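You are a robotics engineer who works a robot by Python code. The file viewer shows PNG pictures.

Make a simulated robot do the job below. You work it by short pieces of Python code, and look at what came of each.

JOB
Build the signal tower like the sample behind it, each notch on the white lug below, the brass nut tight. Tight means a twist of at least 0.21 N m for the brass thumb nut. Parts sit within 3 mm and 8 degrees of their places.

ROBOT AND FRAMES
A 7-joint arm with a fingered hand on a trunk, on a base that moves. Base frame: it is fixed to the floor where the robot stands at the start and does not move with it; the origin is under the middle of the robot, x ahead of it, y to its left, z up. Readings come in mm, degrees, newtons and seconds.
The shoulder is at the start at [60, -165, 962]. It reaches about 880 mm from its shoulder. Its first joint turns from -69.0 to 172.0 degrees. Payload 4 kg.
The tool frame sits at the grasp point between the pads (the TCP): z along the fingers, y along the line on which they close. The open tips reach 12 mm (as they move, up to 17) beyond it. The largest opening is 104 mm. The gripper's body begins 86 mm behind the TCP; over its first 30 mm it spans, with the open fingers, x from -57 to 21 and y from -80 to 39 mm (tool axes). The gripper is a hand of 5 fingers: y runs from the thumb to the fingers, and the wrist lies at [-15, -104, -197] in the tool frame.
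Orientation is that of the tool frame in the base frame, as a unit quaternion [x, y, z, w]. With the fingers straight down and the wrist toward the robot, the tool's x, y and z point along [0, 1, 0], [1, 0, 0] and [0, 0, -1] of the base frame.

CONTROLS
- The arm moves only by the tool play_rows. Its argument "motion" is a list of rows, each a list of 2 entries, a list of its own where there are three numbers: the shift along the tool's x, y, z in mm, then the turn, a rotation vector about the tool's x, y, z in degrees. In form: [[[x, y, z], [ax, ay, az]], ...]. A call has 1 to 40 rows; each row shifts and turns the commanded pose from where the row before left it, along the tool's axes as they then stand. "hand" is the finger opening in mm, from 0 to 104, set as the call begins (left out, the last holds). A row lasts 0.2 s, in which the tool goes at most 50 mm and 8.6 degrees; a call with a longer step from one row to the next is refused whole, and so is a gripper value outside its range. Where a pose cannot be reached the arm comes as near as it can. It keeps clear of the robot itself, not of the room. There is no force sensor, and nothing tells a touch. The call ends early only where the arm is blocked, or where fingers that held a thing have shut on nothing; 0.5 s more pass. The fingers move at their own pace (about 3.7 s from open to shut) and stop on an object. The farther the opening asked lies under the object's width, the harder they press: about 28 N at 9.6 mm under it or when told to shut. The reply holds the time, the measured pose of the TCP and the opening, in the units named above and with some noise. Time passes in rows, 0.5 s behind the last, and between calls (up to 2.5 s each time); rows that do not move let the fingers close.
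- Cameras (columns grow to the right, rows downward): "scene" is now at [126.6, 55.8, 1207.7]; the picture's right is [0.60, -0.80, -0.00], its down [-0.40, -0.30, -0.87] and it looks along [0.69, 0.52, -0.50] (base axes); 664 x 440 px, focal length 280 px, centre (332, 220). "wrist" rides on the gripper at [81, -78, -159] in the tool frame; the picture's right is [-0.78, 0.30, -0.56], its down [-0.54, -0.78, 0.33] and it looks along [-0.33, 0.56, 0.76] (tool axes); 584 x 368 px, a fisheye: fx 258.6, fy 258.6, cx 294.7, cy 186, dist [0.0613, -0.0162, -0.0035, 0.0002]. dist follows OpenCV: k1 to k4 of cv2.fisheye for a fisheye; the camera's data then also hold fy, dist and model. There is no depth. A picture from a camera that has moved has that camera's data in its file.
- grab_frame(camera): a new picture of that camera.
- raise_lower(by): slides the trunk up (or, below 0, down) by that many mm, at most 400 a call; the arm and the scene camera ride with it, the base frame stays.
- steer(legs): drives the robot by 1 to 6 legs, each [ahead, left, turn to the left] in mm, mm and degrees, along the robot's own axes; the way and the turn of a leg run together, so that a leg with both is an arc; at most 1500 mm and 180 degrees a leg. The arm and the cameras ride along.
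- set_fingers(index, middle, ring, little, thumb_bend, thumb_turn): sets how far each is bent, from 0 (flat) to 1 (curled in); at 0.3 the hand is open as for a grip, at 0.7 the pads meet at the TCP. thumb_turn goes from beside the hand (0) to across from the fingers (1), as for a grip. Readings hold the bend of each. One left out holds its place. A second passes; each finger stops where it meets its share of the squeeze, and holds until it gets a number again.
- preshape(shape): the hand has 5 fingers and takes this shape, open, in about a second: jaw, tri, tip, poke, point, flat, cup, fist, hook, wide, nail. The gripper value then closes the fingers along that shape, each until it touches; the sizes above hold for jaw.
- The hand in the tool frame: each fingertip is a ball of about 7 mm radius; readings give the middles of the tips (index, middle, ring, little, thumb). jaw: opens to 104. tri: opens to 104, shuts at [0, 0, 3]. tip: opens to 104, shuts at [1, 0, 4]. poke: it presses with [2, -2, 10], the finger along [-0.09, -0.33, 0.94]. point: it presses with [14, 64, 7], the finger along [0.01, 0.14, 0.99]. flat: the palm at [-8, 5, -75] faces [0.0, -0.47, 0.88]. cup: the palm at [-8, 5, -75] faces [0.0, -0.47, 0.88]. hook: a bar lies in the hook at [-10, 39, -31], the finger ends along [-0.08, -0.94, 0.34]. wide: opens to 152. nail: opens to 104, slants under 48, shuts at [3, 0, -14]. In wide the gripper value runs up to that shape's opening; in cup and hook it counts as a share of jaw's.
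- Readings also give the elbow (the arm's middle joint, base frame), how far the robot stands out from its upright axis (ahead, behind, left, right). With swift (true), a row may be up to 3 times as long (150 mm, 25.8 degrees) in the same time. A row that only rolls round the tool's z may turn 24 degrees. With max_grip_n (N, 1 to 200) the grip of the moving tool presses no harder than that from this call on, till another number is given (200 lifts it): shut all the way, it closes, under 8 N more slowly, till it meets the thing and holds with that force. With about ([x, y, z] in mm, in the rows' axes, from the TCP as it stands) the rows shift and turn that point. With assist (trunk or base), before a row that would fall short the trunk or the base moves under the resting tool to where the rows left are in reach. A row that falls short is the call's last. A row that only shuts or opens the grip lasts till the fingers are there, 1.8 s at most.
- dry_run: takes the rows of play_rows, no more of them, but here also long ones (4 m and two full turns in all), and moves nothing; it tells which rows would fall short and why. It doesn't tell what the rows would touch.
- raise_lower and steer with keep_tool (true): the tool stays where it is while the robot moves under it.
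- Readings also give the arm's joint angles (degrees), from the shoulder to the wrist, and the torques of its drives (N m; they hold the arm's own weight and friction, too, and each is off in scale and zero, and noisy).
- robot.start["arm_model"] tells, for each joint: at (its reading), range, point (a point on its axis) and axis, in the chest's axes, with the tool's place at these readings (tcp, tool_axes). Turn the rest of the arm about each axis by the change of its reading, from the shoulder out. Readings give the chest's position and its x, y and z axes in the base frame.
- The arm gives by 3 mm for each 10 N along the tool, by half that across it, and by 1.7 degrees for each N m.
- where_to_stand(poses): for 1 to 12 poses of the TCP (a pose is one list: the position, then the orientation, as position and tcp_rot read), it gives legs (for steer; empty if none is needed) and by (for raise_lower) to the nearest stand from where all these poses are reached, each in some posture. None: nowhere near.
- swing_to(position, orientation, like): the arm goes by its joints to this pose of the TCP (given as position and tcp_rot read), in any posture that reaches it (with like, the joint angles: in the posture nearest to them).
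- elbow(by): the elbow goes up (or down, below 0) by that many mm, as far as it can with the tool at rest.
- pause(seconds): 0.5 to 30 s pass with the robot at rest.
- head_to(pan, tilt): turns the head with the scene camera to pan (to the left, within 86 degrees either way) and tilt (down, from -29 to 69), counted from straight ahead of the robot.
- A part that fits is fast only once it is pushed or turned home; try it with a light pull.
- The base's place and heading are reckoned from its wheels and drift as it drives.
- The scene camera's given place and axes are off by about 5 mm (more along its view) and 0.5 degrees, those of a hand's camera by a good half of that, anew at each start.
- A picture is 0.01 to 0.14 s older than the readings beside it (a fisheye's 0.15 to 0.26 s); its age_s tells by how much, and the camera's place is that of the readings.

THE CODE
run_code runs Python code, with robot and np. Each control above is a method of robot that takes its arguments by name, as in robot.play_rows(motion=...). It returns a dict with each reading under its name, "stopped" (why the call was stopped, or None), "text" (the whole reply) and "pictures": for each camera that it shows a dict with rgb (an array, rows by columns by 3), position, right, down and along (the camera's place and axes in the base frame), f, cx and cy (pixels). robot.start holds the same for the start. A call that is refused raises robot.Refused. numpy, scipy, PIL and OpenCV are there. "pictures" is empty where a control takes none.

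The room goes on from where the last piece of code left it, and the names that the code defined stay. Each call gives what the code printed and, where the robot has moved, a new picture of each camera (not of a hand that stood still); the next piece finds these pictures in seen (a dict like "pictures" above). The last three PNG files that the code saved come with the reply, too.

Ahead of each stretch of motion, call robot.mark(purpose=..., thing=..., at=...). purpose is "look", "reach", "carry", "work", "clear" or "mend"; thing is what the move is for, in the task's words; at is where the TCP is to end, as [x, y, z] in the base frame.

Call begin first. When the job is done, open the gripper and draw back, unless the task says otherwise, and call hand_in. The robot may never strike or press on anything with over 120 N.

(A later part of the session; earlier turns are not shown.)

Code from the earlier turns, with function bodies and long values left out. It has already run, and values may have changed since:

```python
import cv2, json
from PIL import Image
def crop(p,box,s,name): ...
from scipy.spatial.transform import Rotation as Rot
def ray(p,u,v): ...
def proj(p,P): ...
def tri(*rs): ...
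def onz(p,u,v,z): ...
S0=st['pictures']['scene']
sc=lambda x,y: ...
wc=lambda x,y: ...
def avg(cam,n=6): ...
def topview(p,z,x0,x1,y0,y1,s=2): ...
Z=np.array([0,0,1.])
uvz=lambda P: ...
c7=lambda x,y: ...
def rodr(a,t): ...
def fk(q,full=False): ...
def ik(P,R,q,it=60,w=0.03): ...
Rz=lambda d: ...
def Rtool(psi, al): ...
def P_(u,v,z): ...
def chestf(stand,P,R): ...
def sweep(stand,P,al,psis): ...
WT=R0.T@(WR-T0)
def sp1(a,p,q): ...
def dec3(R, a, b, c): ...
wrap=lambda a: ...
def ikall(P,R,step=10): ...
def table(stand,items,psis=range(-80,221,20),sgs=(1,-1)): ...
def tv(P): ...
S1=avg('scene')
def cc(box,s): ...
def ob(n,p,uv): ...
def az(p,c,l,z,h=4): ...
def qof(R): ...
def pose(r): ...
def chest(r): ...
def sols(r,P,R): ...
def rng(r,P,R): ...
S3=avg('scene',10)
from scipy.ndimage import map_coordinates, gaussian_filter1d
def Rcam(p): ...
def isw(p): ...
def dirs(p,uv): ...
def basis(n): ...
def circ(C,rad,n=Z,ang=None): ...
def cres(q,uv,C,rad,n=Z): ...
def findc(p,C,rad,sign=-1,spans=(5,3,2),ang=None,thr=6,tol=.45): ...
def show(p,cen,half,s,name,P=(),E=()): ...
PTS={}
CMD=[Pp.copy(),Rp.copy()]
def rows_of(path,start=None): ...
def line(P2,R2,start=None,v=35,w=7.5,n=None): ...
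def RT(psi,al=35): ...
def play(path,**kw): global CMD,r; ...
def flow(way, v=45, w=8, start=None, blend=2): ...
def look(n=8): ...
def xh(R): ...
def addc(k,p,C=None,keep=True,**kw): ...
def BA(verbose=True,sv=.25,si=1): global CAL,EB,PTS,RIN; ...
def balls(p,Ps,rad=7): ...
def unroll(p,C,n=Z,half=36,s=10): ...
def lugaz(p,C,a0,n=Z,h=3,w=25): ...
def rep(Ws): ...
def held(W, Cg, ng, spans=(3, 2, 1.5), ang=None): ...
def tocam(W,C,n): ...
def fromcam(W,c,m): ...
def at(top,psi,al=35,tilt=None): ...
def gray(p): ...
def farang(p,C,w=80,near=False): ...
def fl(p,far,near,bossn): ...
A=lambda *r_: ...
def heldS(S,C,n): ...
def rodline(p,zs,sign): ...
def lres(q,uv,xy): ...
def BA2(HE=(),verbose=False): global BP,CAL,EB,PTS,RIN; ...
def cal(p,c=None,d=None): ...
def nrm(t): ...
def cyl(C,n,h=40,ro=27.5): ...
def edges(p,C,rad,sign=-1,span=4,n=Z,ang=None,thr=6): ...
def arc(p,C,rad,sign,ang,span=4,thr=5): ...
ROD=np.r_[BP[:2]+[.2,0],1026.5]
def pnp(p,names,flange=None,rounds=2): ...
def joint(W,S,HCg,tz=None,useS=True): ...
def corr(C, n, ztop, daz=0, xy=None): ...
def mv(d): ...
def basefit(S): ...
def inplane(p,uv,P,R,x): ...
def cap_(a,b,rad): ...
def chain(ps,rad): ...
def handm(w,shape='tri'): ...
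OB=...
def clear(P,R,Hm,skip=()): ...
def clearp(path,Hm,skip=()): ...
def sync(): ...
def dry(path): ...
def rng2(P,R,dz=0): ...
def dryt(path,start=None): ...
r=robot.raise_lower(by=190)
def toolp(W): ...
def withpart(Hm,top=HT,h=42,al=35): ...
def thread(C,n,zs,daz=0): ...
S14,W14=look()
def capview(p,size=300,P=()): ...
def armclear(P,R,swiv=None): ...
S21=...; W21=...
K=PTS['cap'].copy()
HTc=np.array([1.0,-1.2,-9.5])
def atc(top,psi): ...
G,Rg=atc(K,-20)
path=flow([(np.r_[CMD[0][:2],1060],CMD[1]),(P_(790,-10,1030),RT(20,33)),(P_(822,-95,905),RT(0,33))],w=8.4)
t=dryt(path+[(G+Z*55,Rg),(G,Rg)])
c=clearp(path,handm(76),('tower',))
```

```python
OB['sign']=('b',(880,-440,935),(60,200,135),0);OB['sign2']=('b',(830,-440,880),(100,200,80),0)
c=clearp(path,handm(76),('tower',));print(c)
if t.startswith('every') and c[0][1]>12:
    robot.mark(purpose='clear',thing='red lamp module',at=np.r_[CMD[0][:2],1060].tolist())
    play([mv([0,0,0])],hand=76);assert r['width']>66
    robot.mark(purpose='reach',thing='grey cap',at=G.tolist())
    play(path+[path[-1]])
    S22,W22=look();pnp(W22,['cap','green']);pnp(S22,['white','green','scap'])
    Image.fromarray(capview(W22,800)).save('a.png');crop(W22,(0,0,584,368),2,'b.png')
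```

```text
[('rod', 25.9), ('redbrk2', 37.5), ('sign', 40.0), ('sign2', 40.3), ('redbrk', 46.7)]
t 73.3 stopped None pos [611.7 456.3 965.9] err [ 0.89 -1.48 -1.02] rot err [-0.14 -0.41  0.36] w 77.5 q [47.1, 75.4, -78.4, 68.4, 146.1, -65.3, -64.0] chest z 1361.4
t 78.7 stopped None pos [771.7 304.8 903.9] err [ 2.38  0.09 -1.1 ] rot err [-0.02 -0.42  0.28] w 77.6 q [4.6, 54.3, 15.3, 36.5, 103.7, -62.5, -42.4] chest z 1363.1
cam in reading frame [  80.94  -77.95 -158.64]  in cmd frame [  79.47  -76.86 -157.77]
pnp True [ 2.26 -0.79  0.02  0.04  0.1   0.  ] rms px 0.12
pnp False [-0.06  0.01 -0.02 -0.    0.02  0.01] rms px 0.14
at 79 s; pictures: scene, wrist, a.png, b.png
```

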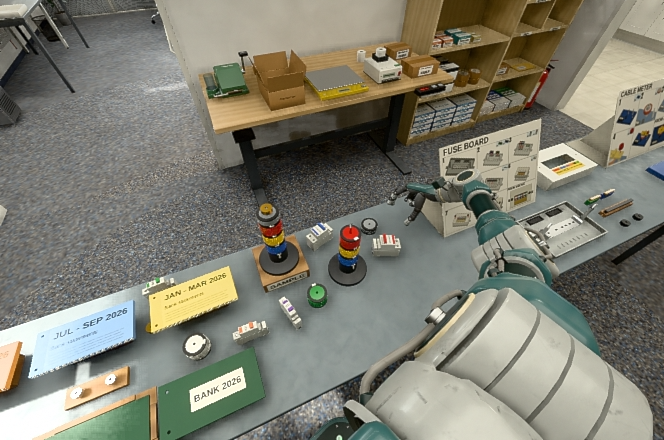

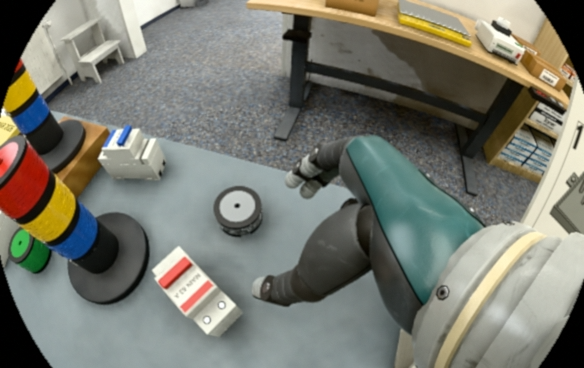

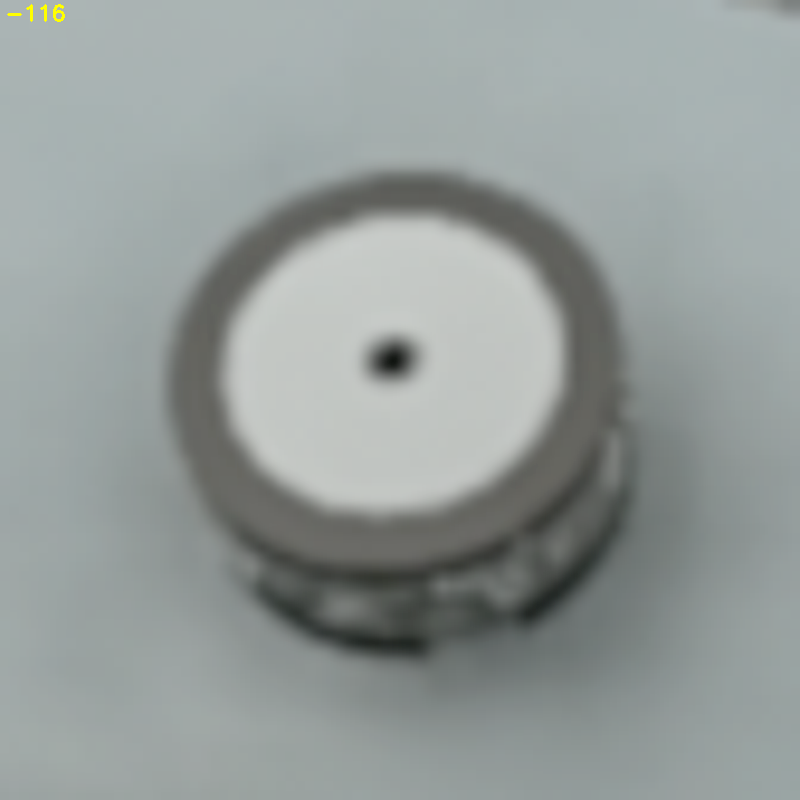

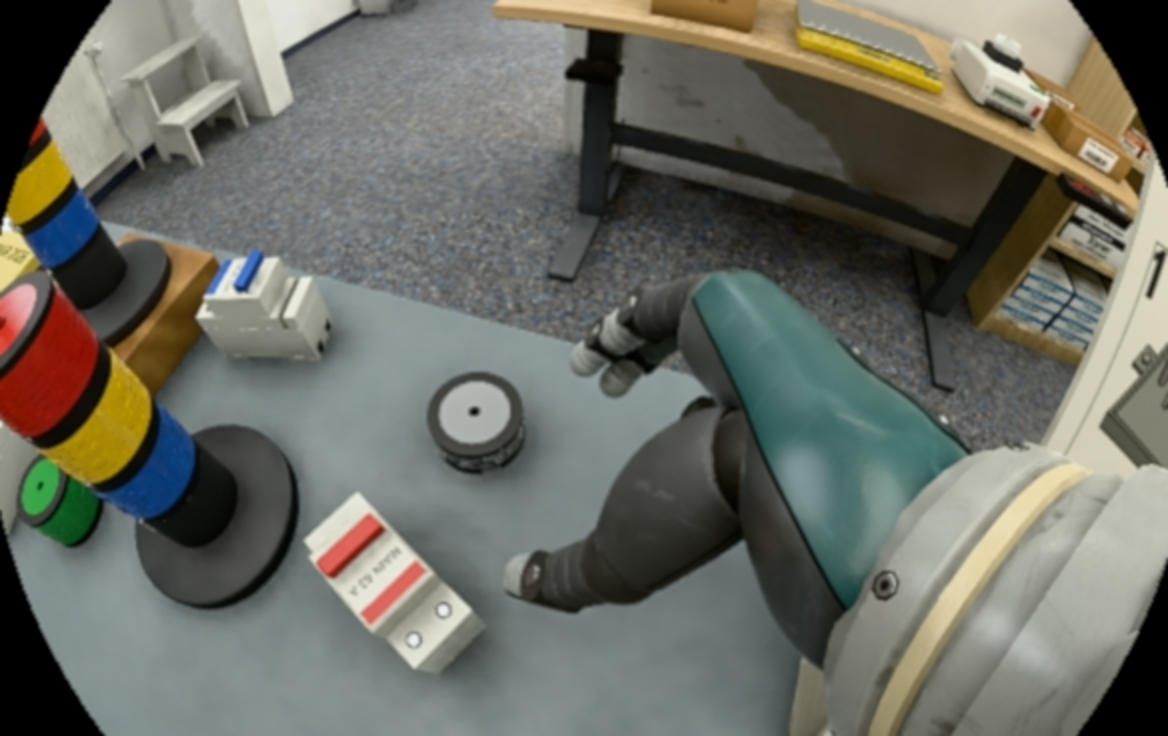

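```python
Kc=findc(W22,K,RIN)[1];print(Kc-K)
ang=np.arange(-160,-60,1.)
f=np.min([map_coordinates(gray(W22),proj(cal(W22),circ(Kc-Z*h,27.5,Z,ang))[:,::-1].T,order=3) for h in np.arange(22,28,.5)],0)
print(np.c_[ang,f][20:80:2].T.round())
show(W22,Kc-Z*12,35,12,'a.png',P=[circ(Kc-Z*26,27.5,Z,np.arange(-160,-60,10))])
for ps in(0,10,20,30,40,50,60):
    try: print(ps,clear(*atc(K,ps),handm(76),('capobj',))[:3],armclear(*atc(K,ps)))
    except Exception as e: print(ps,'no')
```

```text
[0.01 0.04 0.  ]
[[-140. -138. -136. -134. -132. -130. -128. -126. -124. -122. -120. -118. -116. -114. -112. -110. -108. -106. -104. -102. -100.  -98.  -96.  -94.  -92.  -90.  -88.  -86.  -84.
   -82.]
 [  16.   17.   18.   17.   17.   16.   19.   30.   44.   52.   55.   54.   51.   48.   47.   46.   43.   42.   43.   37.   26.   17.   16.   16.   17.   17.   19.   20.   21.
    22.]]
0 [('table', 3.4), ('tower', 17.9), ('redbrk', 27.1)] (130, array([ 468.,   17., 1109.]), [('tower', 77.5), ('redbrk2', 92.8), ('rod', 98.6)])
10 [('table', 3.4), ('tower', 24.1), ('redbrk', 30.5)] (120, array([ 480.,   -1., 1130.]), [('redbrk2', 92.8), ('tower', 94.6), ('rod', 115.1)])
20 [('table', 3.4), ('redbrk2', 34.3), ('redbrk', 35.2)] (120, array([ 494.,    2., 1136.]), [('redbrk2', 94.4), ('tower', 107.3), ('redbrk', 116.6)])
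30 [('table', 3.4), ('redbrk2', 38.9), ('redbrk', 39.8)] (120, array([ 515.,    7., 1146.]), [('redbrk2', 98.2), ('sign', 108.3), ('sign2', 115.1)])
40 [('table', 3.4), ('redbrk2', 44.4), ('redbrk', 45.1)] (130, array([ 545.,   27., 1154.]), [('sign', 93.5), ('sign2', 102.8), ('redbrk2', 104.1)])
50 no
60 no
at 79 s; pictures: a.png
```

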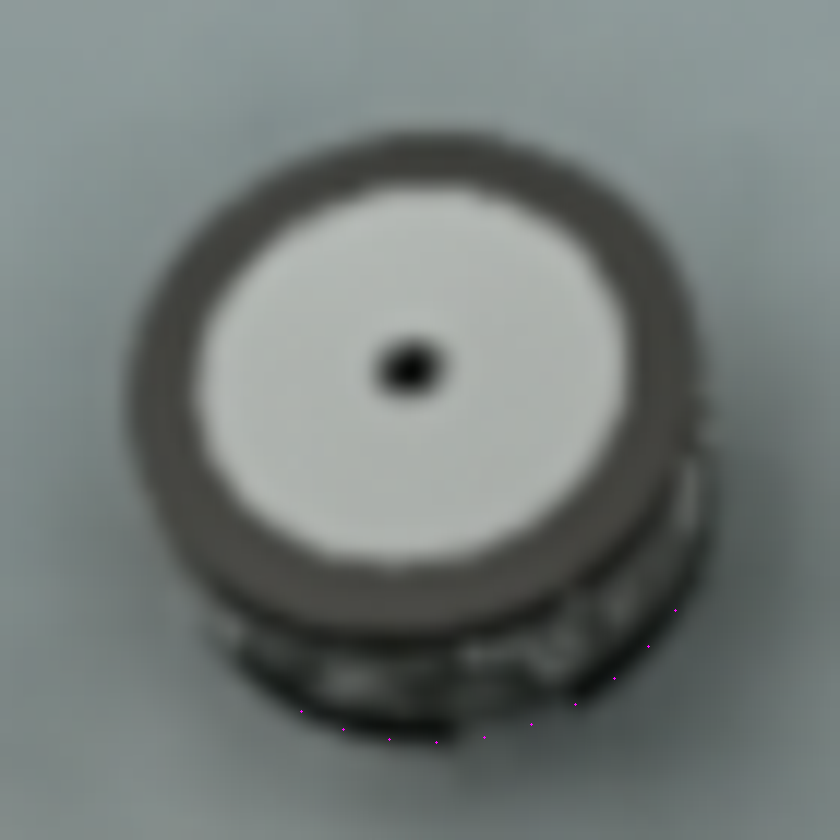

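```python
RTOP=np.r_[ROD[:2],986.8];print([lugaz(p,findc(p,RTOP,RIN)[1],218,h=h)[0] for p in(S22,S21,W21) for h in(2,3,4)])
P,R=toolp(W22);print(P-CMD[0],np.degrees(Rot.from_matrix(R@CMD[1].T).as_rotvec()),sync()-CMD[0])
CMD[0]=CMD[0]+np.array([2,0,-1]);CMD[1]=Rot.from_rotvec(np.radians([0,-.3,.25])).as_matrix()@CMD[1]
HTc=np.array([1.0,-1.0,-8.5]);G,Rg=atc(K,30)
path=flow([(G+Z*50,Rg),(G+Z*25,Rg),(G,Rg)],v=28);t=dryt(path);c=clearp(path,handm(76));print(t,c)
assert t.startswith('every') and c[0][1]>0
play(path+[path[-1]])
S23,W23=look();pnp(W23,['cap']);P,R=toolp(W23);print(R.T@(K-P),findc(S23,K,RIN)[1]-K)
```

```text
[np.float64(219.2), np.float64(218.2), np.float64(217.2), np.float64(221.2), np.float64(220.2), np.float64(219.2), np.float64(216.8), np.float64(217.8), np.float64(219.0)]
[ 4.23 -1.03 -1.69] [-0.17 -0.3   0.26] [1.41 0.35 1.32]
every row is in reach [('capobj', 4.2), ('table', 4.4), ('redbrk2', 26.0), ('redbrk', 37.4), ('sign', 39.7)]
t 81.6 stopped None pos [779.3 389.4 819.5] err [-2.14 -1.38  1.5 ] rot err [-0.05  0.25 -0.14] w 77.6 q [15.9, 47.0, -3.3, 40.5, 85.6, -47.9, -65.0] chest z 1360.3
cam in reading frame [  80.87  -77.08 -159.3 ]  in cmd frame [  81.62  -78.7  -161.3 ]
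pnp True [ 3.04 -0.19 -1.78 -0.03  0.   -0.01] rms px 0.1
[ 2.92 -1.5  -8.18] [-0.01  0.03  0.  ]
at 82 s; pictures: scene, wrist
```

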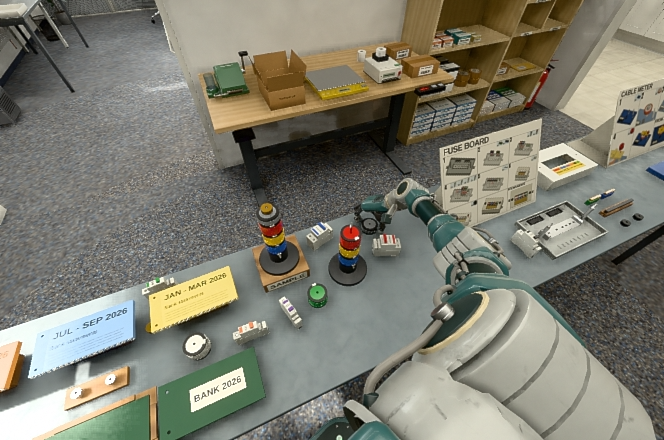

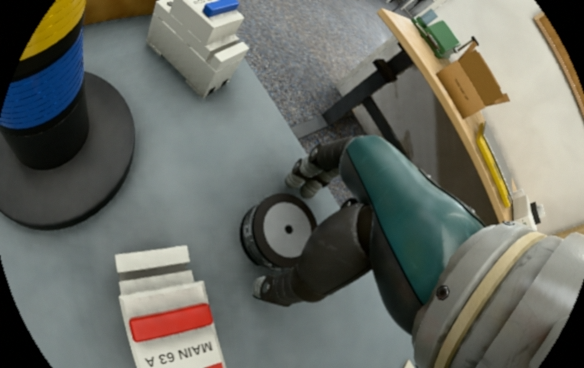

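```python
tg=mv(CMD[1]@np.array([1.8,-.3,0]));play([tg,tg,tg,tg,tg,tg],hand=42);print(r['fingertips'])
S24,W24=look();pnp(W24,['cap'],(A((-85,-30)),A((190,265))));pnp(S24,['white','green','scap']);P,R=toolp(W24)
C24=findc(W24,K,RIN)[1];print(R.T@(C24-P),C24-K,findc(S24,K,RIN)[1]-K)
HCc=tocam(W24,C24,Z);_,_,HCc0=joint(W24,S24,HCc,useS=False)
a=show(W23,(280,232),52,6.5,None,P=cyl(K,Z,26));b=show(W24,(280,232),52,6.5,None,P=cyl(C24,Z,26));Image.fromarray((255*(np.hstack([a,b])/255.)**.7).astype(np.uint8)).save('a.png')
```

```text
t 83.3 stopped None pos [780.3 391.4 819. ] err [ 0.55 -0.07  1.  ] rot err [ 0.09  0.33 -0.14] w 44.6 q [16.1, 46.9, -3.4, 40.3, 85.5, -47.8, -65.1] chest z 1360.3
[[9.5, 29.8, 4.1], [-9.3, 29.1, 4.3], [-24.5, -7.4, -62.2], [-36.7, -5.6, -67.4], [0.5, -32.8, 2.7]]
cam in reading frame [  81.54  -77.74 -159.5 ]  in cmd frame [  80.3   -77.05 -161.1 ]
pnp True [ 2.68 -2.   -0.12 -0.02  0.52 -0.16] rms px 0.39
pnp False [-0.07 -0.04  0.   -0.    0.02 -0.01] rms px 0.12
[ 1.82 -0.1  -7.85] [0.06 0.01 0.  ] [-0.06  1.28  0.  ]
in cam [ -3.22  30.57 186.47] moved [-0.   -0.23 -1.44] tilt change [0.44 0.34 0.17] | wrist only [166.23 -66.05 827.68] [ 0.47 -0.34] 100
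at 83 s; pictures: scene, wrist, a.png
```

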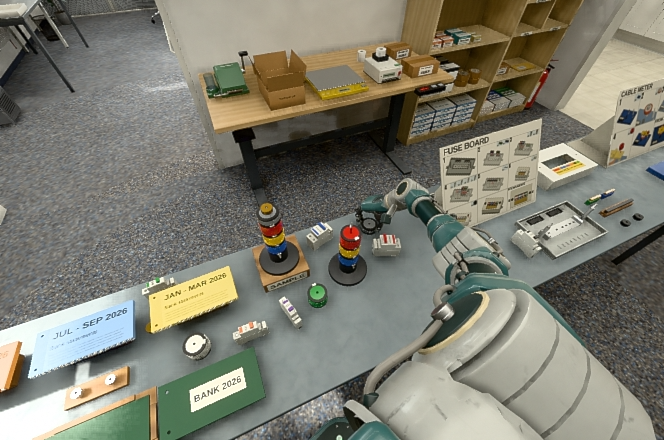

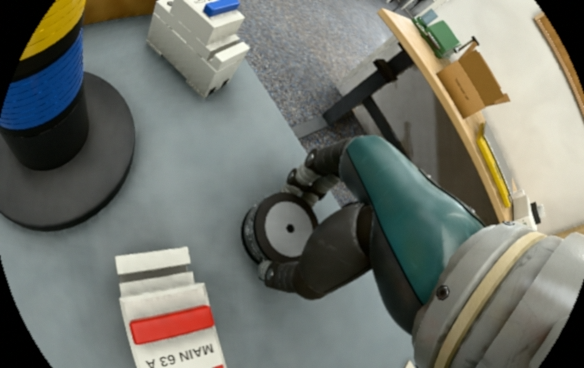

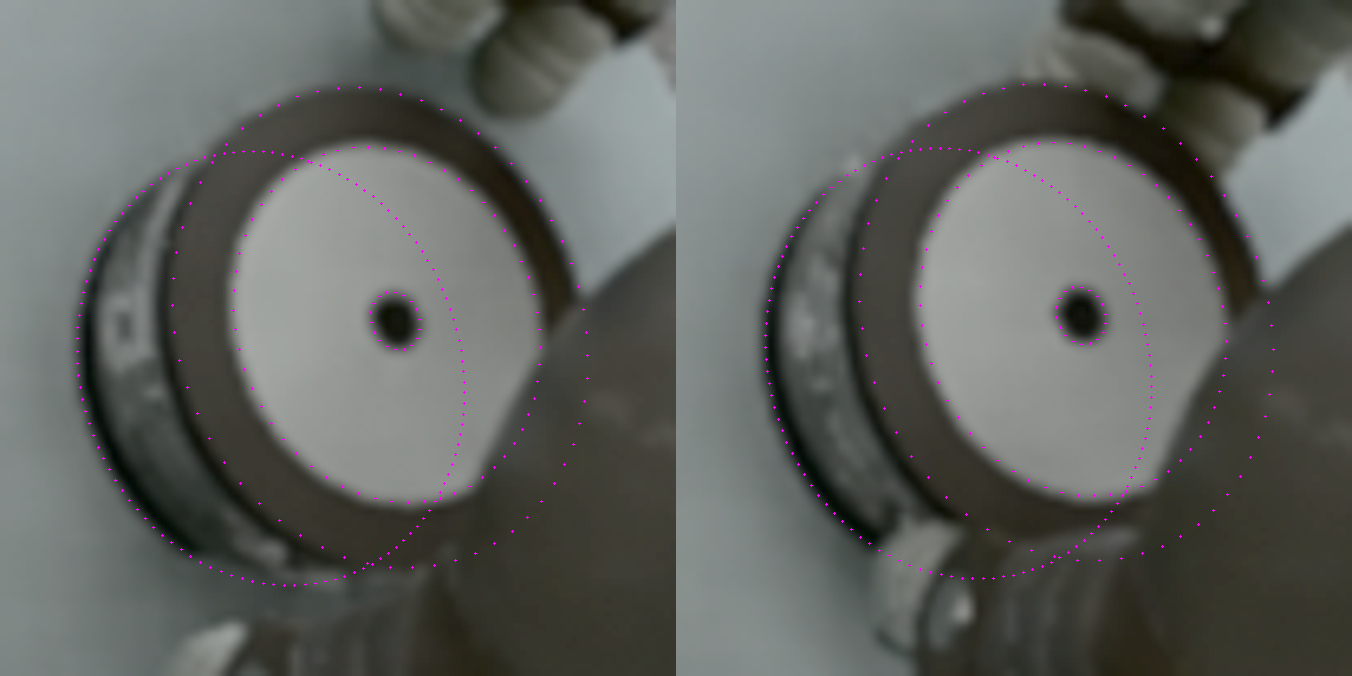

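```python
HTc=np.array([1.8,-1.0,-8.0]);OB.pop('capobj')
way=[atc(K+Z*100,30),atc(P_(840,10,1072),15),atc(ROD+Z*50,1.4),atc(ROD+Z*34,1.4)]
path=flow(way);t=dryt(path+[atc(ROD-Z*20,1.4)]);c=clearp(path[1:-3],withpart(handm(50),HTc,25,0),('table',));print(t,c,[armclear(*p)[2][0] for p in path[::2]])
assert t.startswith('every') and c[0][1]>10
robot.mark(purpose='carry',thing='grey cap',at=atc(np.r_[ROD[:2],1012],1.4)[0].tolist())
play(path+[path[-1]]);print(r['fingertips'])
S25,W25=look();crop(W25,(0,0,584,368),2,'a.png');show(S25,ROD,45,9,'b.png')
```

```text
every row is in reach [('redbrk2', 42.4), ('redbrk', 47.3), ('rod', 48.5), ('tower', 52.3), ('flange', 88.9)] [('sign', 109.5), ('sign', 114.3), ('sign', 176.4), ('rod', 213.6), ('rod', 197.5), ('rod', 194.3)]
t 86.4 stopped None pos [ 614.3  455.8 1055.2] err [-0.52  0.57  2.7 ] rot err [-0.04  0.16 -0.11] w 45.7 q [-28.1, 62.4, 23.4, 124.6, 42.3, -68.9, 40.9] chest z 1361.6
[[9.5, 29.8, 4.1], [-9.2, 29.1, 5.2], [-24.9, -5.5, -67.0], [-36.9, -6.0, -69.8], [0.0, -34.0, 2.6]]
cam in reading frame [  82.13  -77.21 -157.33]  in cmd frame [  82.92  -76.79 -160.3 ]
at 86 s; pictures: scene, wrist, a.png, b.png
```

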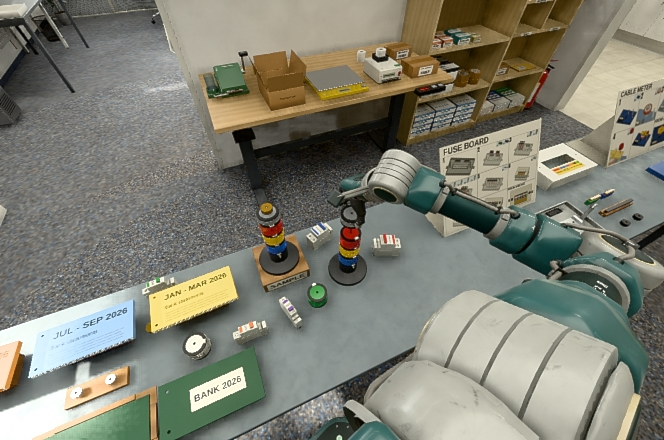

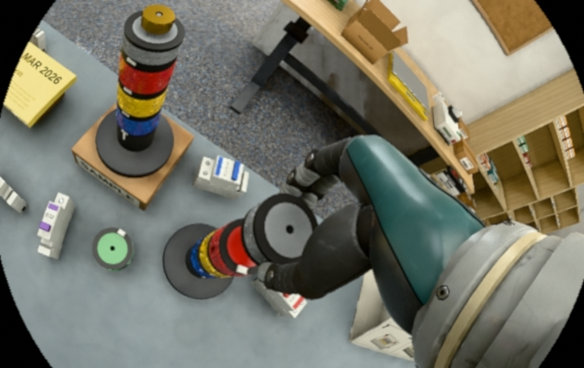

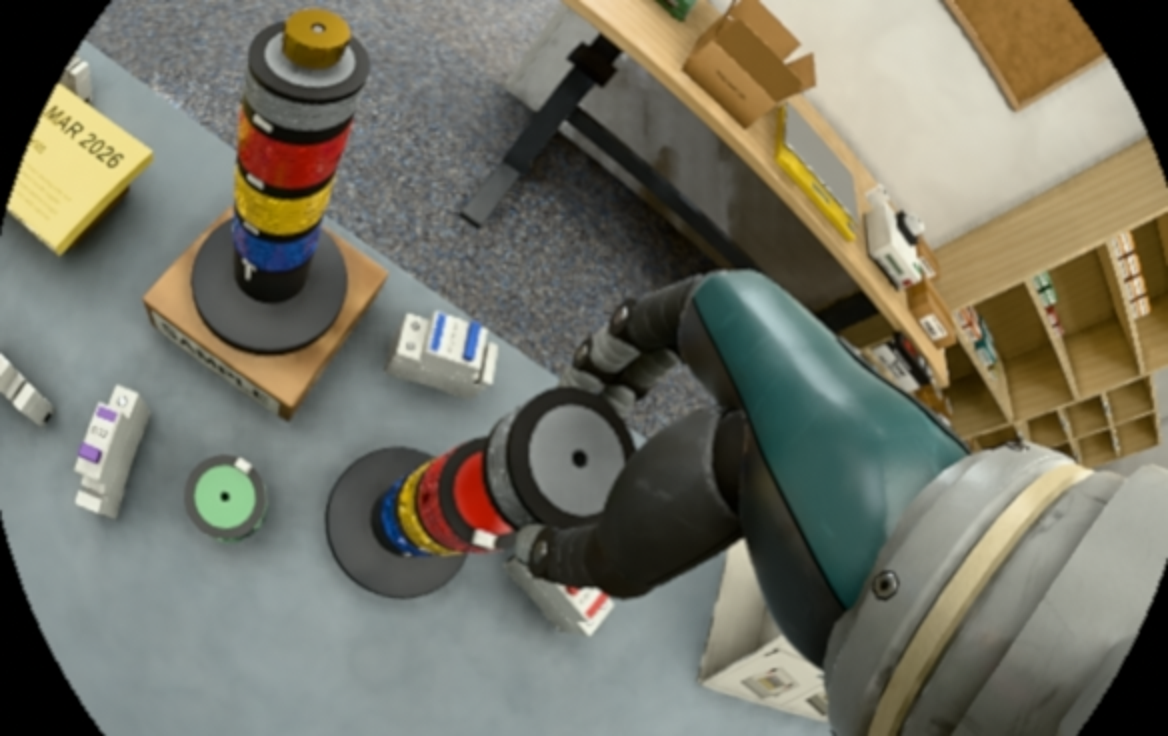

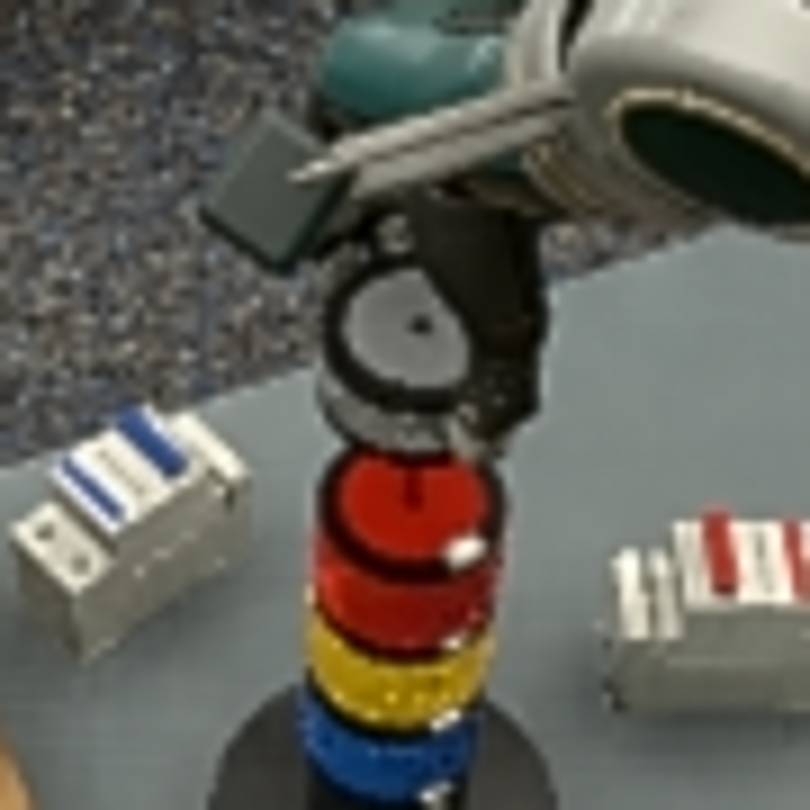

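```python
pnp(S25,['white','green','scap']);pnp(W25,['green','scap'],(A((70,110),(250,290)),A((130,230))))
C25,n25,HC25=joint(W25,S25,HCc0)
print('red top',findc(W25,RTOP,RIN,spans=(3,2),ang=farang(W25,RTOP,70,True))[1:]),print(findc(S25,RTOP,RIN,spans=(3,2))[1:],findc(S22,RTOP,RIN,spans=(3,2))[1:],RTOP)
Cg,ng=fromcam(W25,*HCc);print('by grasp',Cg-np.r_[ROD[:2],0],np.degrees(ng[:2]));P,R=toolp(W25);print(R.T@(C25-P),P-CMD[0])
im=show(W25,(260,240),(70,52),8,None,P=cyl(C25,Z,25)+[circ(RTOP,RIN),circ(RTOP,27.5)]);Image.fromarray((255*(im/255.)**.7).astype(np.uint8)).save('a.png')
```

```text
pnp False [-0.06  0.   -0.03  0.    0.02 -0.  ] rms px 0.11
pnp True [ 0.5  -0.83  2.04  0.07 -0.14 -0.02] rms px 0.11
in cam [ -3.61  31.37 186.83] moved [-0.38  0.8   0.36] tilt change [-0.1  -0.15 -0.01] | wrist only [   0.      0.89 1064.12] [-0.31  0.27] 101
scene held [ 611.96  457.48 1064.12] 20.876001440159378 37 0.13136313475901126
joint top-rod [0.21 0.84] z 1063.77 tilt [-0.55  0.34] lug 232.5 200.2
red top (array([612.71, 456.19, 986.8 ]), np.float64(20.378615967551784), np.float64(0.06816856930262513))
(array([612.69, 455.76, 986.8 ]), np.float64(21.224353137494802), np.float64(0.09365263210825645)) (array([613.02, 455.94, 986.8 ]), np.float64(21.33630075870347), np.float64(0.11833426274049887)) [613.07 456.3  986.8 ]
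by grasp [   1.18    1.15 1063.71] [-0.55  0.62]
[ 2.03 -1.1  -7.91] [0.4  0.65 3.36]
at 86 s; pictures: a.png
```

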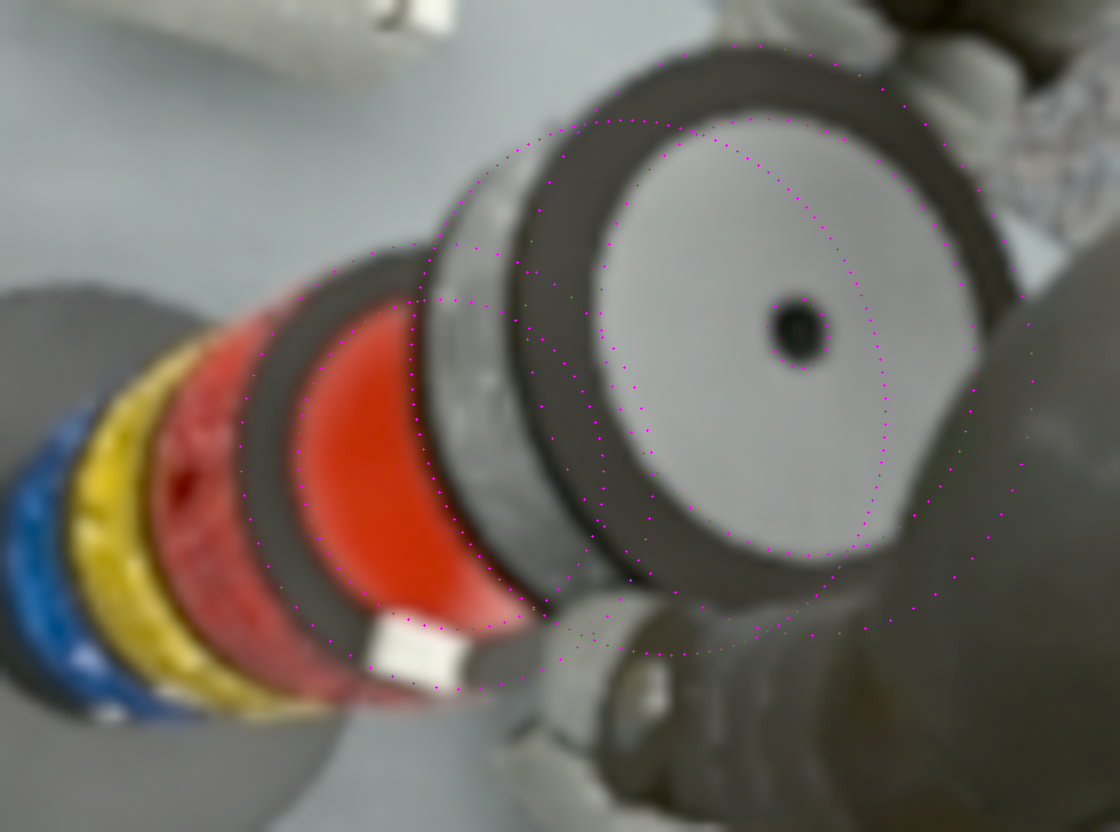

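```python
ROD[:2]+=[-.15,-.15];print(lugaz(W25,RTOP,218))
thread(C25+[.1,0,0],Z,[1059,1054,1051,1047,1043])
S26,W26=look();pnp(S26,['white','green','scap']);pnp(W26,['green','scap'],(A((70,110),(250,290)),A((130,230))))
C26,n26,HC26=joint(W26,S26,HC25)
if abs(C26[2]-1043)<2 and np.linalg.norm(HC26[0]-HC25[0])<1:
    tq=r['joint torques'];thread(C26,Z,[1036,1026,1019,1015,1012,1009.3]);print(tq,r['joint torques'])
    S27,W27=look();pnp(S27,['white','green','scap']);pnp(W27,['green'],(A((70,110),(250,290)),A((130,230))))
    C27,n27,HC27=joint(W27,S27,HC26);print('base shift',basefit(S27))
    show(S27,C27-Z*65,45,10,'b.png');im=show(W27,(260,240),(70,52),8,None);Image.fromarray((255*(im/255.)**.7).astype(np.uint8)).save('a.png')
```

```text
(np.float64(219.0), np.float64(23.5))
t 87.7 stopped None pos [ 614.9  455.  1031.8] err [0.53 0.76 0.07] rot err [-0.04  0.16 -0.11] w 45.7 q [-28.1, 60.8, 20.6, 123.1, 39.6, -66.3, 40.7] chest z 1361.6
cam in reading frame [  83.12  -77.34 -158.73]  in cmd frame [  83.55  -75.9  -159.07]
pnp False [-0.05 -0.02 -0.02 -0.01  0.02  0.  ] rms px 0.11
pnp True [ 0.42 -1.65  4.29 -0.03 -0.12 -0.  ] rms px 0.1
in cam [ -3.61  31.37 186.27] moved [-0.01 -0.   -0.57] tilt change [0.43 0.14 0.25] | wrist only [  -0.23    0.27 1044.84] [ 0.04 -0.09] 101
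scene held [ 609.82  456.   1044.84] 20.872042412159615 36 0.1492002330396951
joint top-rod [0.39 0.11] z 1043.83 tilt [-0.71 -0.  ] lug 232.0 201.5
t 89.2 stopped None pos [ 614.1  456.6 1004.6] err [0.12 2.47 7.39] rot err [-0.06 -0.1   0.14] w 46.2 q [-27.3, 59.2, 15.8, 120.4, 35.7, -62.2, 41.1] chest z 1361.7
[4.72, 11.16, 6.92, 3.13, -0.65, 0.68, -0.05] [1.59, 9.83, 3.95, 1.39, 0.01, 0.11, -0.1]
cam in reading frame [  81.51  -78.07 -158.32]  in cmd frame [  83.68  -77.11 -165.49]
pnp False [-0.03 -0.04 -0.01 -0.    0.01 -0.01] rms px 0.11
pnp True [ 0.98 -0.89  0.66  0.02 -0.05  0.1 ] rms px 0.1
in cam [ -3.15  31.15 185.74] moved [ 0.47 -0.22 -0.53] tilt change [ 0.17 -0.02  0.13] | wrist only [  -0.32    0.77 1014.33] [-0.06 -0.3 ] 99
scene held [ 612.16  456.64 1014.33] 20.87990887367478 35 0.11394998564020167
joint top-rod [-0.19  0.73] z 1014.11 tilt [-0.19 -0.25] lug 230.5 203.8
base shift [-0.37 -0.07]
at 89 s; pictures: scene, wrist, b.png, a.png
```

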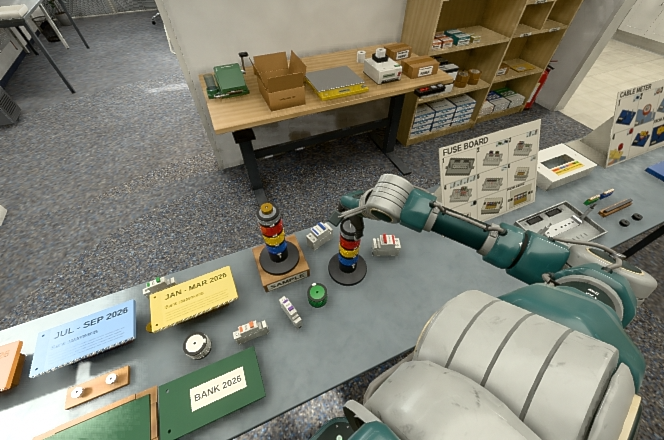

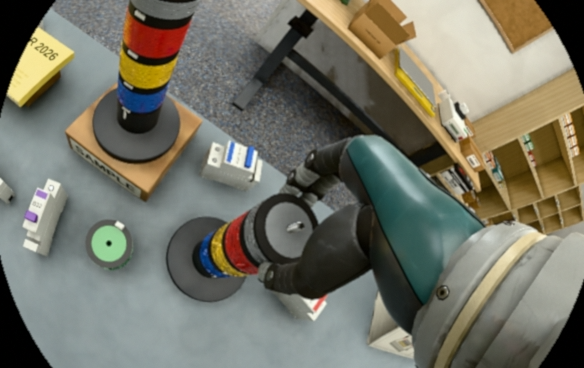

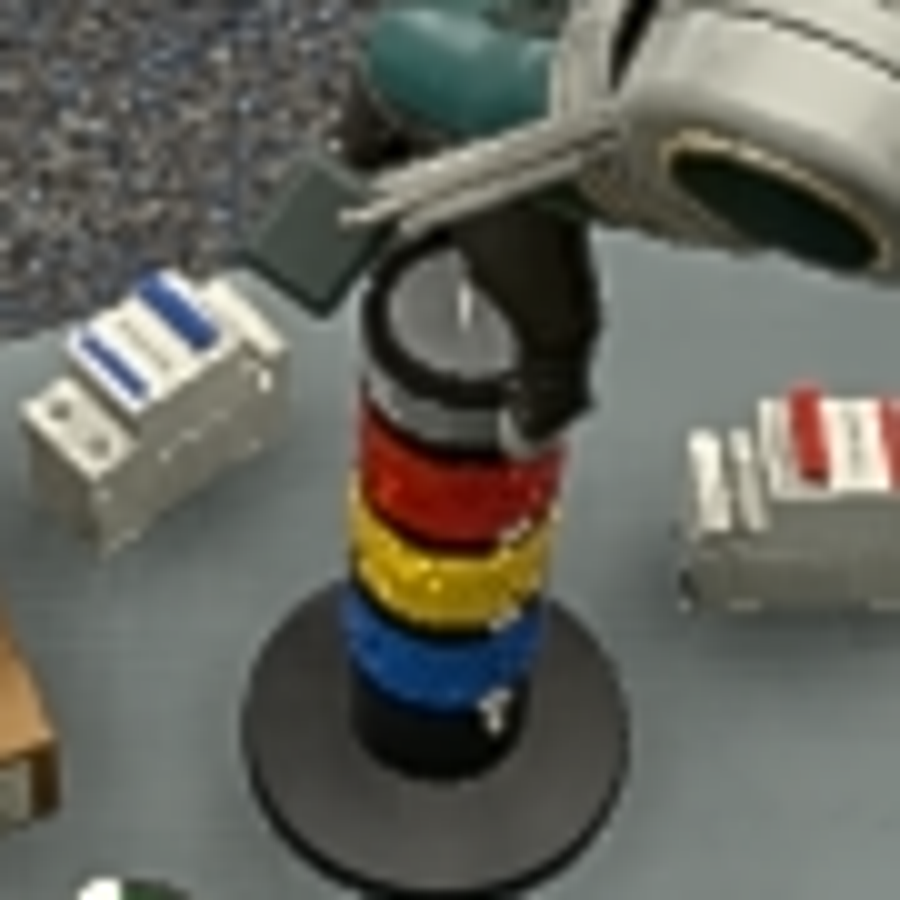

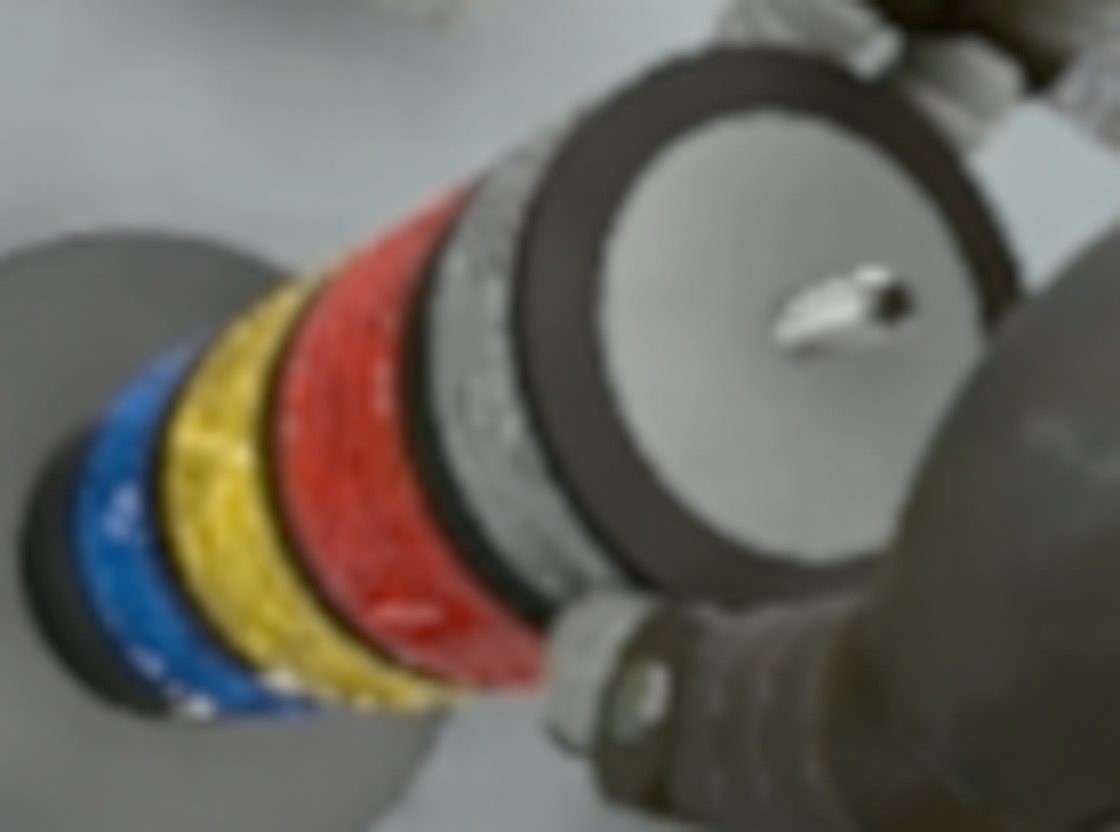

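```python
def unwrap(p,xy,z0,z1,a0,a1,rad=28.2,s=5):
    zs=np.arange(z1,z0,-1/s);an=np.radians(np.arange(a0,a1,2.05/s));A_,Z_=np.meshgrid(an,zs)
    uv=proj(cal(p),np.c_[xy[0]+rad*np.cos(A_.ravel()),xy[1]+rad*np.sin(A_.ravel()),Z_.ravel()]).astype(np.float32)
    return cv2.remap(p['rgb'],uv[:,0].reshape(A_.shape),uv[:,1].reshape(A_.shape),cv2.INTER_CUBIC),zs
def seams(p,xy,z0,z1):
    d=p['position'][:2]-xy;a=np.degrees(np.arctan2(d[1],d[0]));im,zs=unwrap(p,xy,z0,z1,a-25,a+25);f=np.median(im.max(2),1).astype(float)
    from scipy.ndimage import maximum_filter1d
    k=f<.5*maximum_filter1d(f,61);i=np.nonzero(np.diff(k))[0];print(zs[i].round(1));return unwrap(p,xy,z0,z1,a-70,a+70)[0]
a=seams(W27,ROD[:2],880,1020);b=seams(W25,PTS['scap'][:2],926,1066);c=seams(W21,PTS['scap'][:2],926,1066);d=seams(W25,ROD[:2],930,1070)
Image.fromarray(np.hstack([a,b,c,d])).save('a.png')
f=cc((190,188),8);o,d=ray(cal(W27),*f(893,297));print('rod tip',tri((o,d),(ROD,Z)))
```

```text
[1015.8 1010.6  994.   985.4  951.6  944.6  909.4  899. ]
[1064.6 1059.6 1059.2 1055.4 1039.6 1029.8  997.2  988.2  955.   946.6]
[1060.8 1055.6 1039.4 1029.8  997.2  987.8  955.2  945.8]
[1065.8 1060.8 1044.8 1039.6 1006.4  999.8  991.2  987.   948.6  946.4]
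rod tip (array([ 613.02,  456.54, 1027.65]), [0.4, 0.4])
at 89 s; pictures: a.png
```

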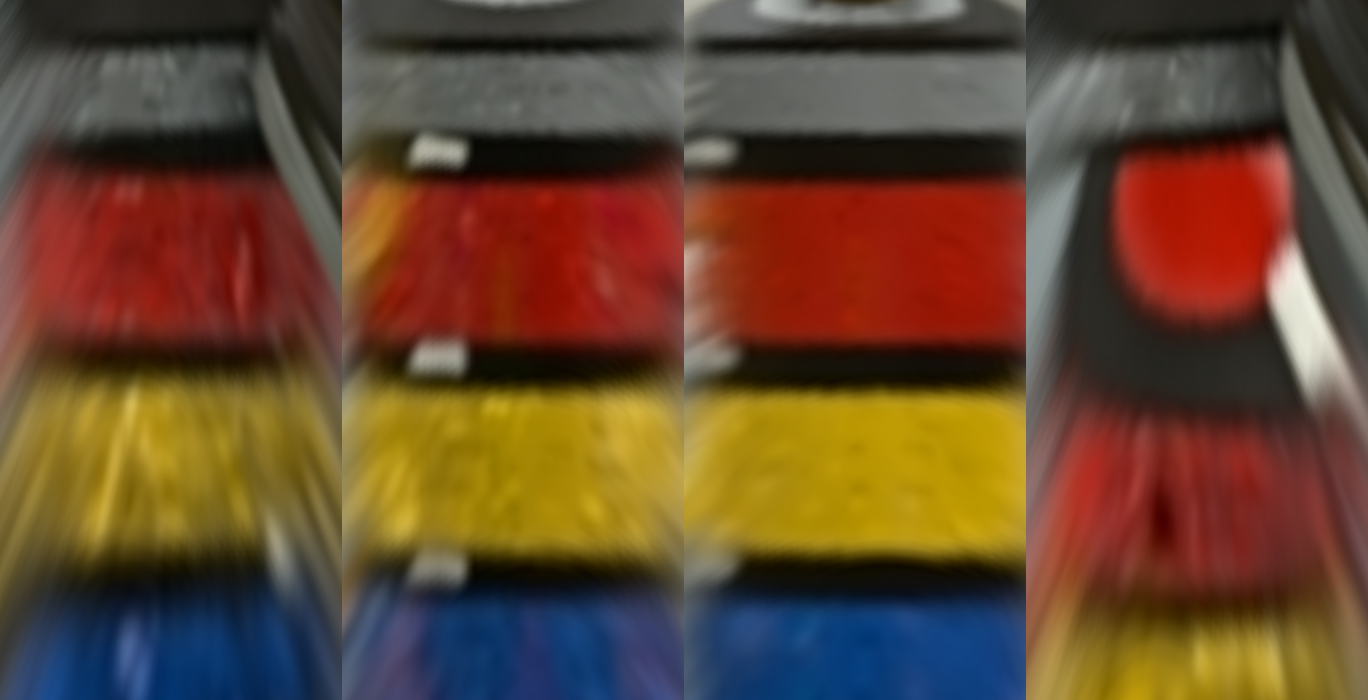

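```python
OB['tower']=('c',(756,112.5),29,801,1014);NUT=PTS['nut'].copy();print(uvz(NUT))
CMD[0]=CMD[0]+Z*2
robot.mark(purpose='clear',thing='grey cap',at=np.r_[CMD[0][:2],1065].tolist())
tg=mv([0,0,4]);play([tg]*6,hand=72);assert r['width']>62
path=flow([(np.r_[CMD[0][:2],1068],CMD[1]),(P_(690,230,1068),RT(0,0)),(P_(715,590,945),RT(-15,0))]);t=dryt(path);c=clearp(path,handm(72),('tower',));print(len(path),t,c)
assert t.startswith('every') and c[0][1]>12
robot.mark(purpose='reach',thing='brass thumb nut',at=(NUT-Z*5).tolist())
play(path+[path[-1]])
S28,W28=look();pnp(S28,['green','scap']);pnp(W28,['white'])
crop(W28,(0,0,584,368),2,'a.png');show(S28,ROD-Z*90,45,9,'b.png')
```

```text
[791.98 671.67 819.03]
t 90.9 stopped None pos [ 613.1  456.  1002.5] err [-0.88  1.87 -0.71] rot err [-0.14  0.21 -0.01] w 74.8 q [-27.5, 59.2, 16.0, 120.6, 35.8, -62.5, 41.1] chest z 1361.8
15 every row is in reach [('rod', 20.1), ('sample', 47.0), ('ystack', 58.4), ('ybox', 70.4), ('white', 87.3)]
t 95.1 stopped None pos [351.9 859.2 940.7] err [ 0.57  1.36 -4.3 ] rot err [-0.07 -0.09  0.12] w 74.2 q [32.5, -0.8, -55.2, 84.6, -11.6, -101.4, 82.4] chest z 1361.0
cam in reading frame [  79.99  -77.4  -159.32]  in cmd frame [  81.26  -76.9  -154.8 ]
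pnp False [-0.01  0.01 -0.04  0.    0.    0.01] rms px 0.15
pnp True [-0.27  0.45 -1.6   0.03  0.03  0.  ] rms px 0.12
at 95 s; pictures: scene, wrist, a.png, b.png
```

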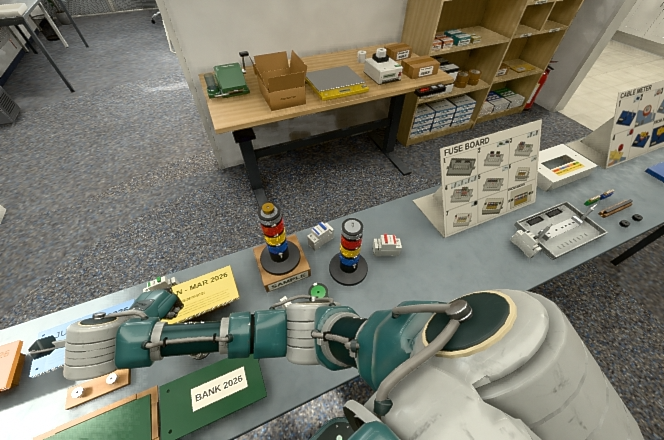

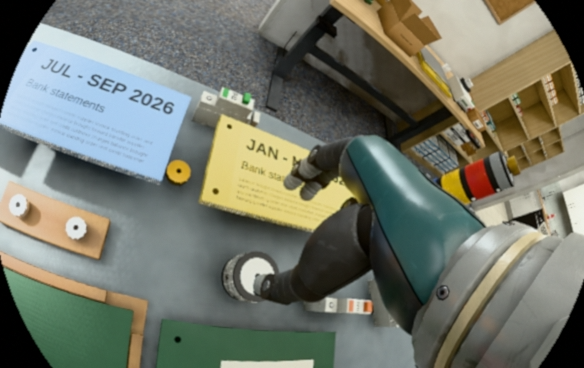

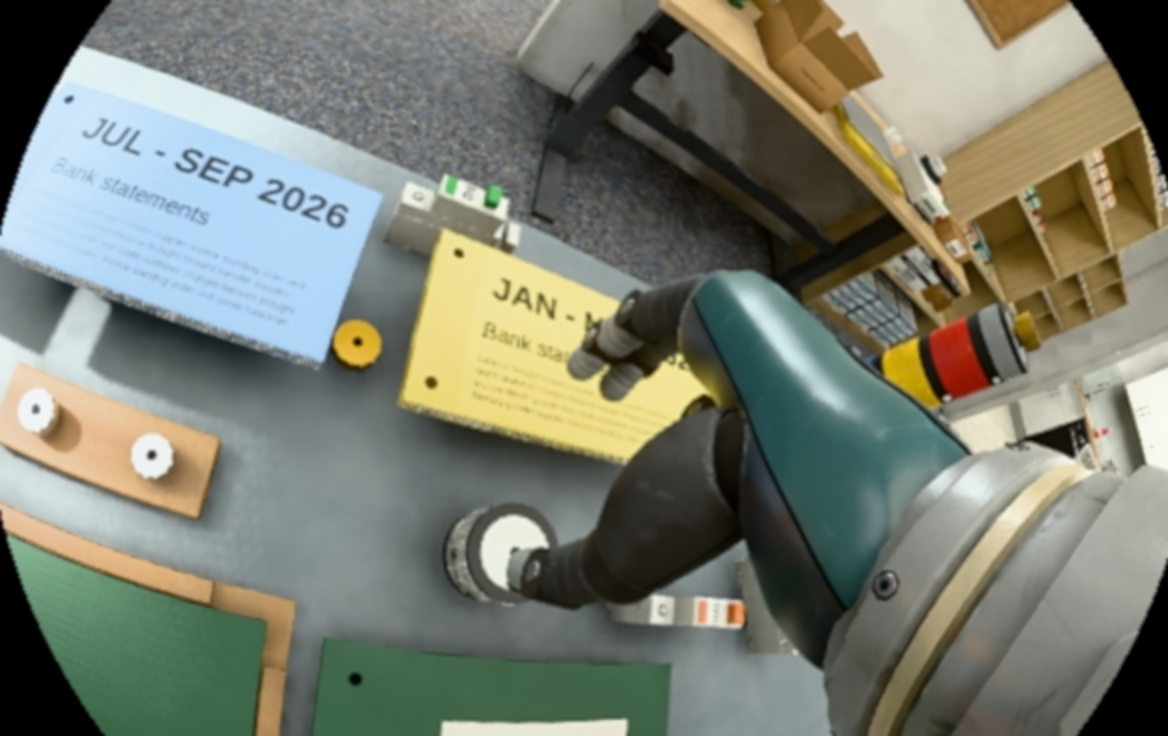

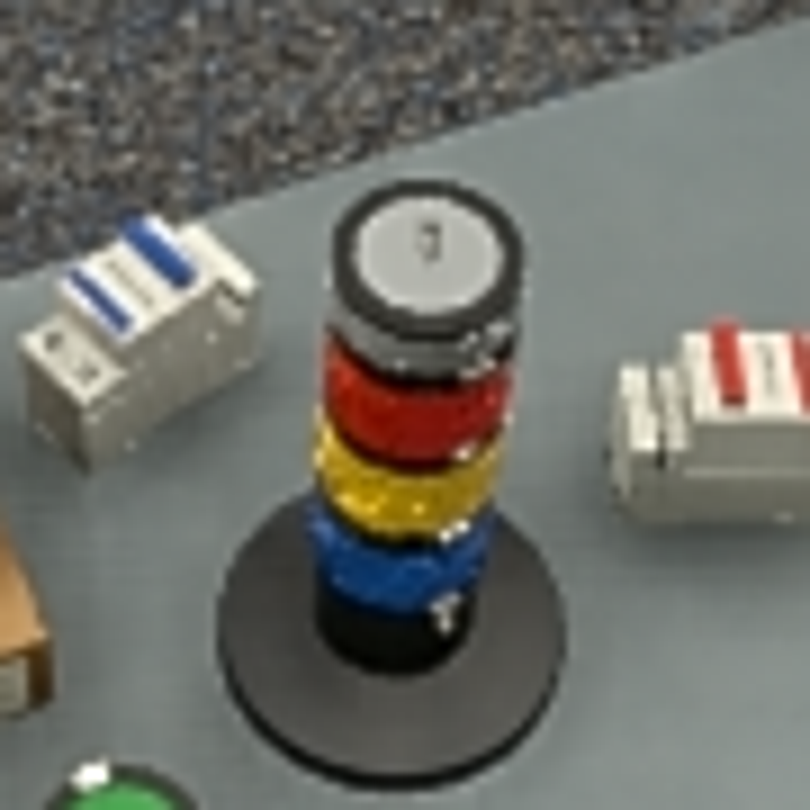

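```python
f28=show(W28,(190,150),(50,65),8,'a.png',P=[np.array([PTS[k] for k in('nut','yhole','yhole2','ycorner','ycorner2','bcorner','bcorner2')])])
for k,uv,z in[('strip',(109.5,219),810),('strip2',(99.5,259),810),('wnut',(76,227.5),828),('board',(147,301),812),('folder',(163,319.5),830)]: print(k,uvz(onz(cal(W28),*uv,z)))
# sample nut size
sx=PTS['scap'];a=show(W21,sx+Z*8,30,10,None,P=[circ(sx+Z*15,14),circ(sx,14)]);b=show(W25,sx+Z*8,30,10,None,P=[circ(sx+Z*15,14),circ(sx,14)]);c=show(W14,sx+Z*8,30,10,None,P=[circ(sx+Z*15,14),circ(sx,14)]);d=show(S1,NUT-Z*8,20,15,None,P=[circ(NUT,14),circ(NUT-Z*15,14)])
Image.fromarray(np.vstack([np.hstack([a,b]),np.hstack([c,d])])).save('b.png')
```

```text
strip [716.17 727.8  810.  ]
strip2 [673.33 726.07 810.  ]
wnut [693.86 755.18 828.  ]
board [644.63 668.83 812.  ]
folder [630.97 651.65 830.  ]
at 95 s; pictures: a.png, b.png
```

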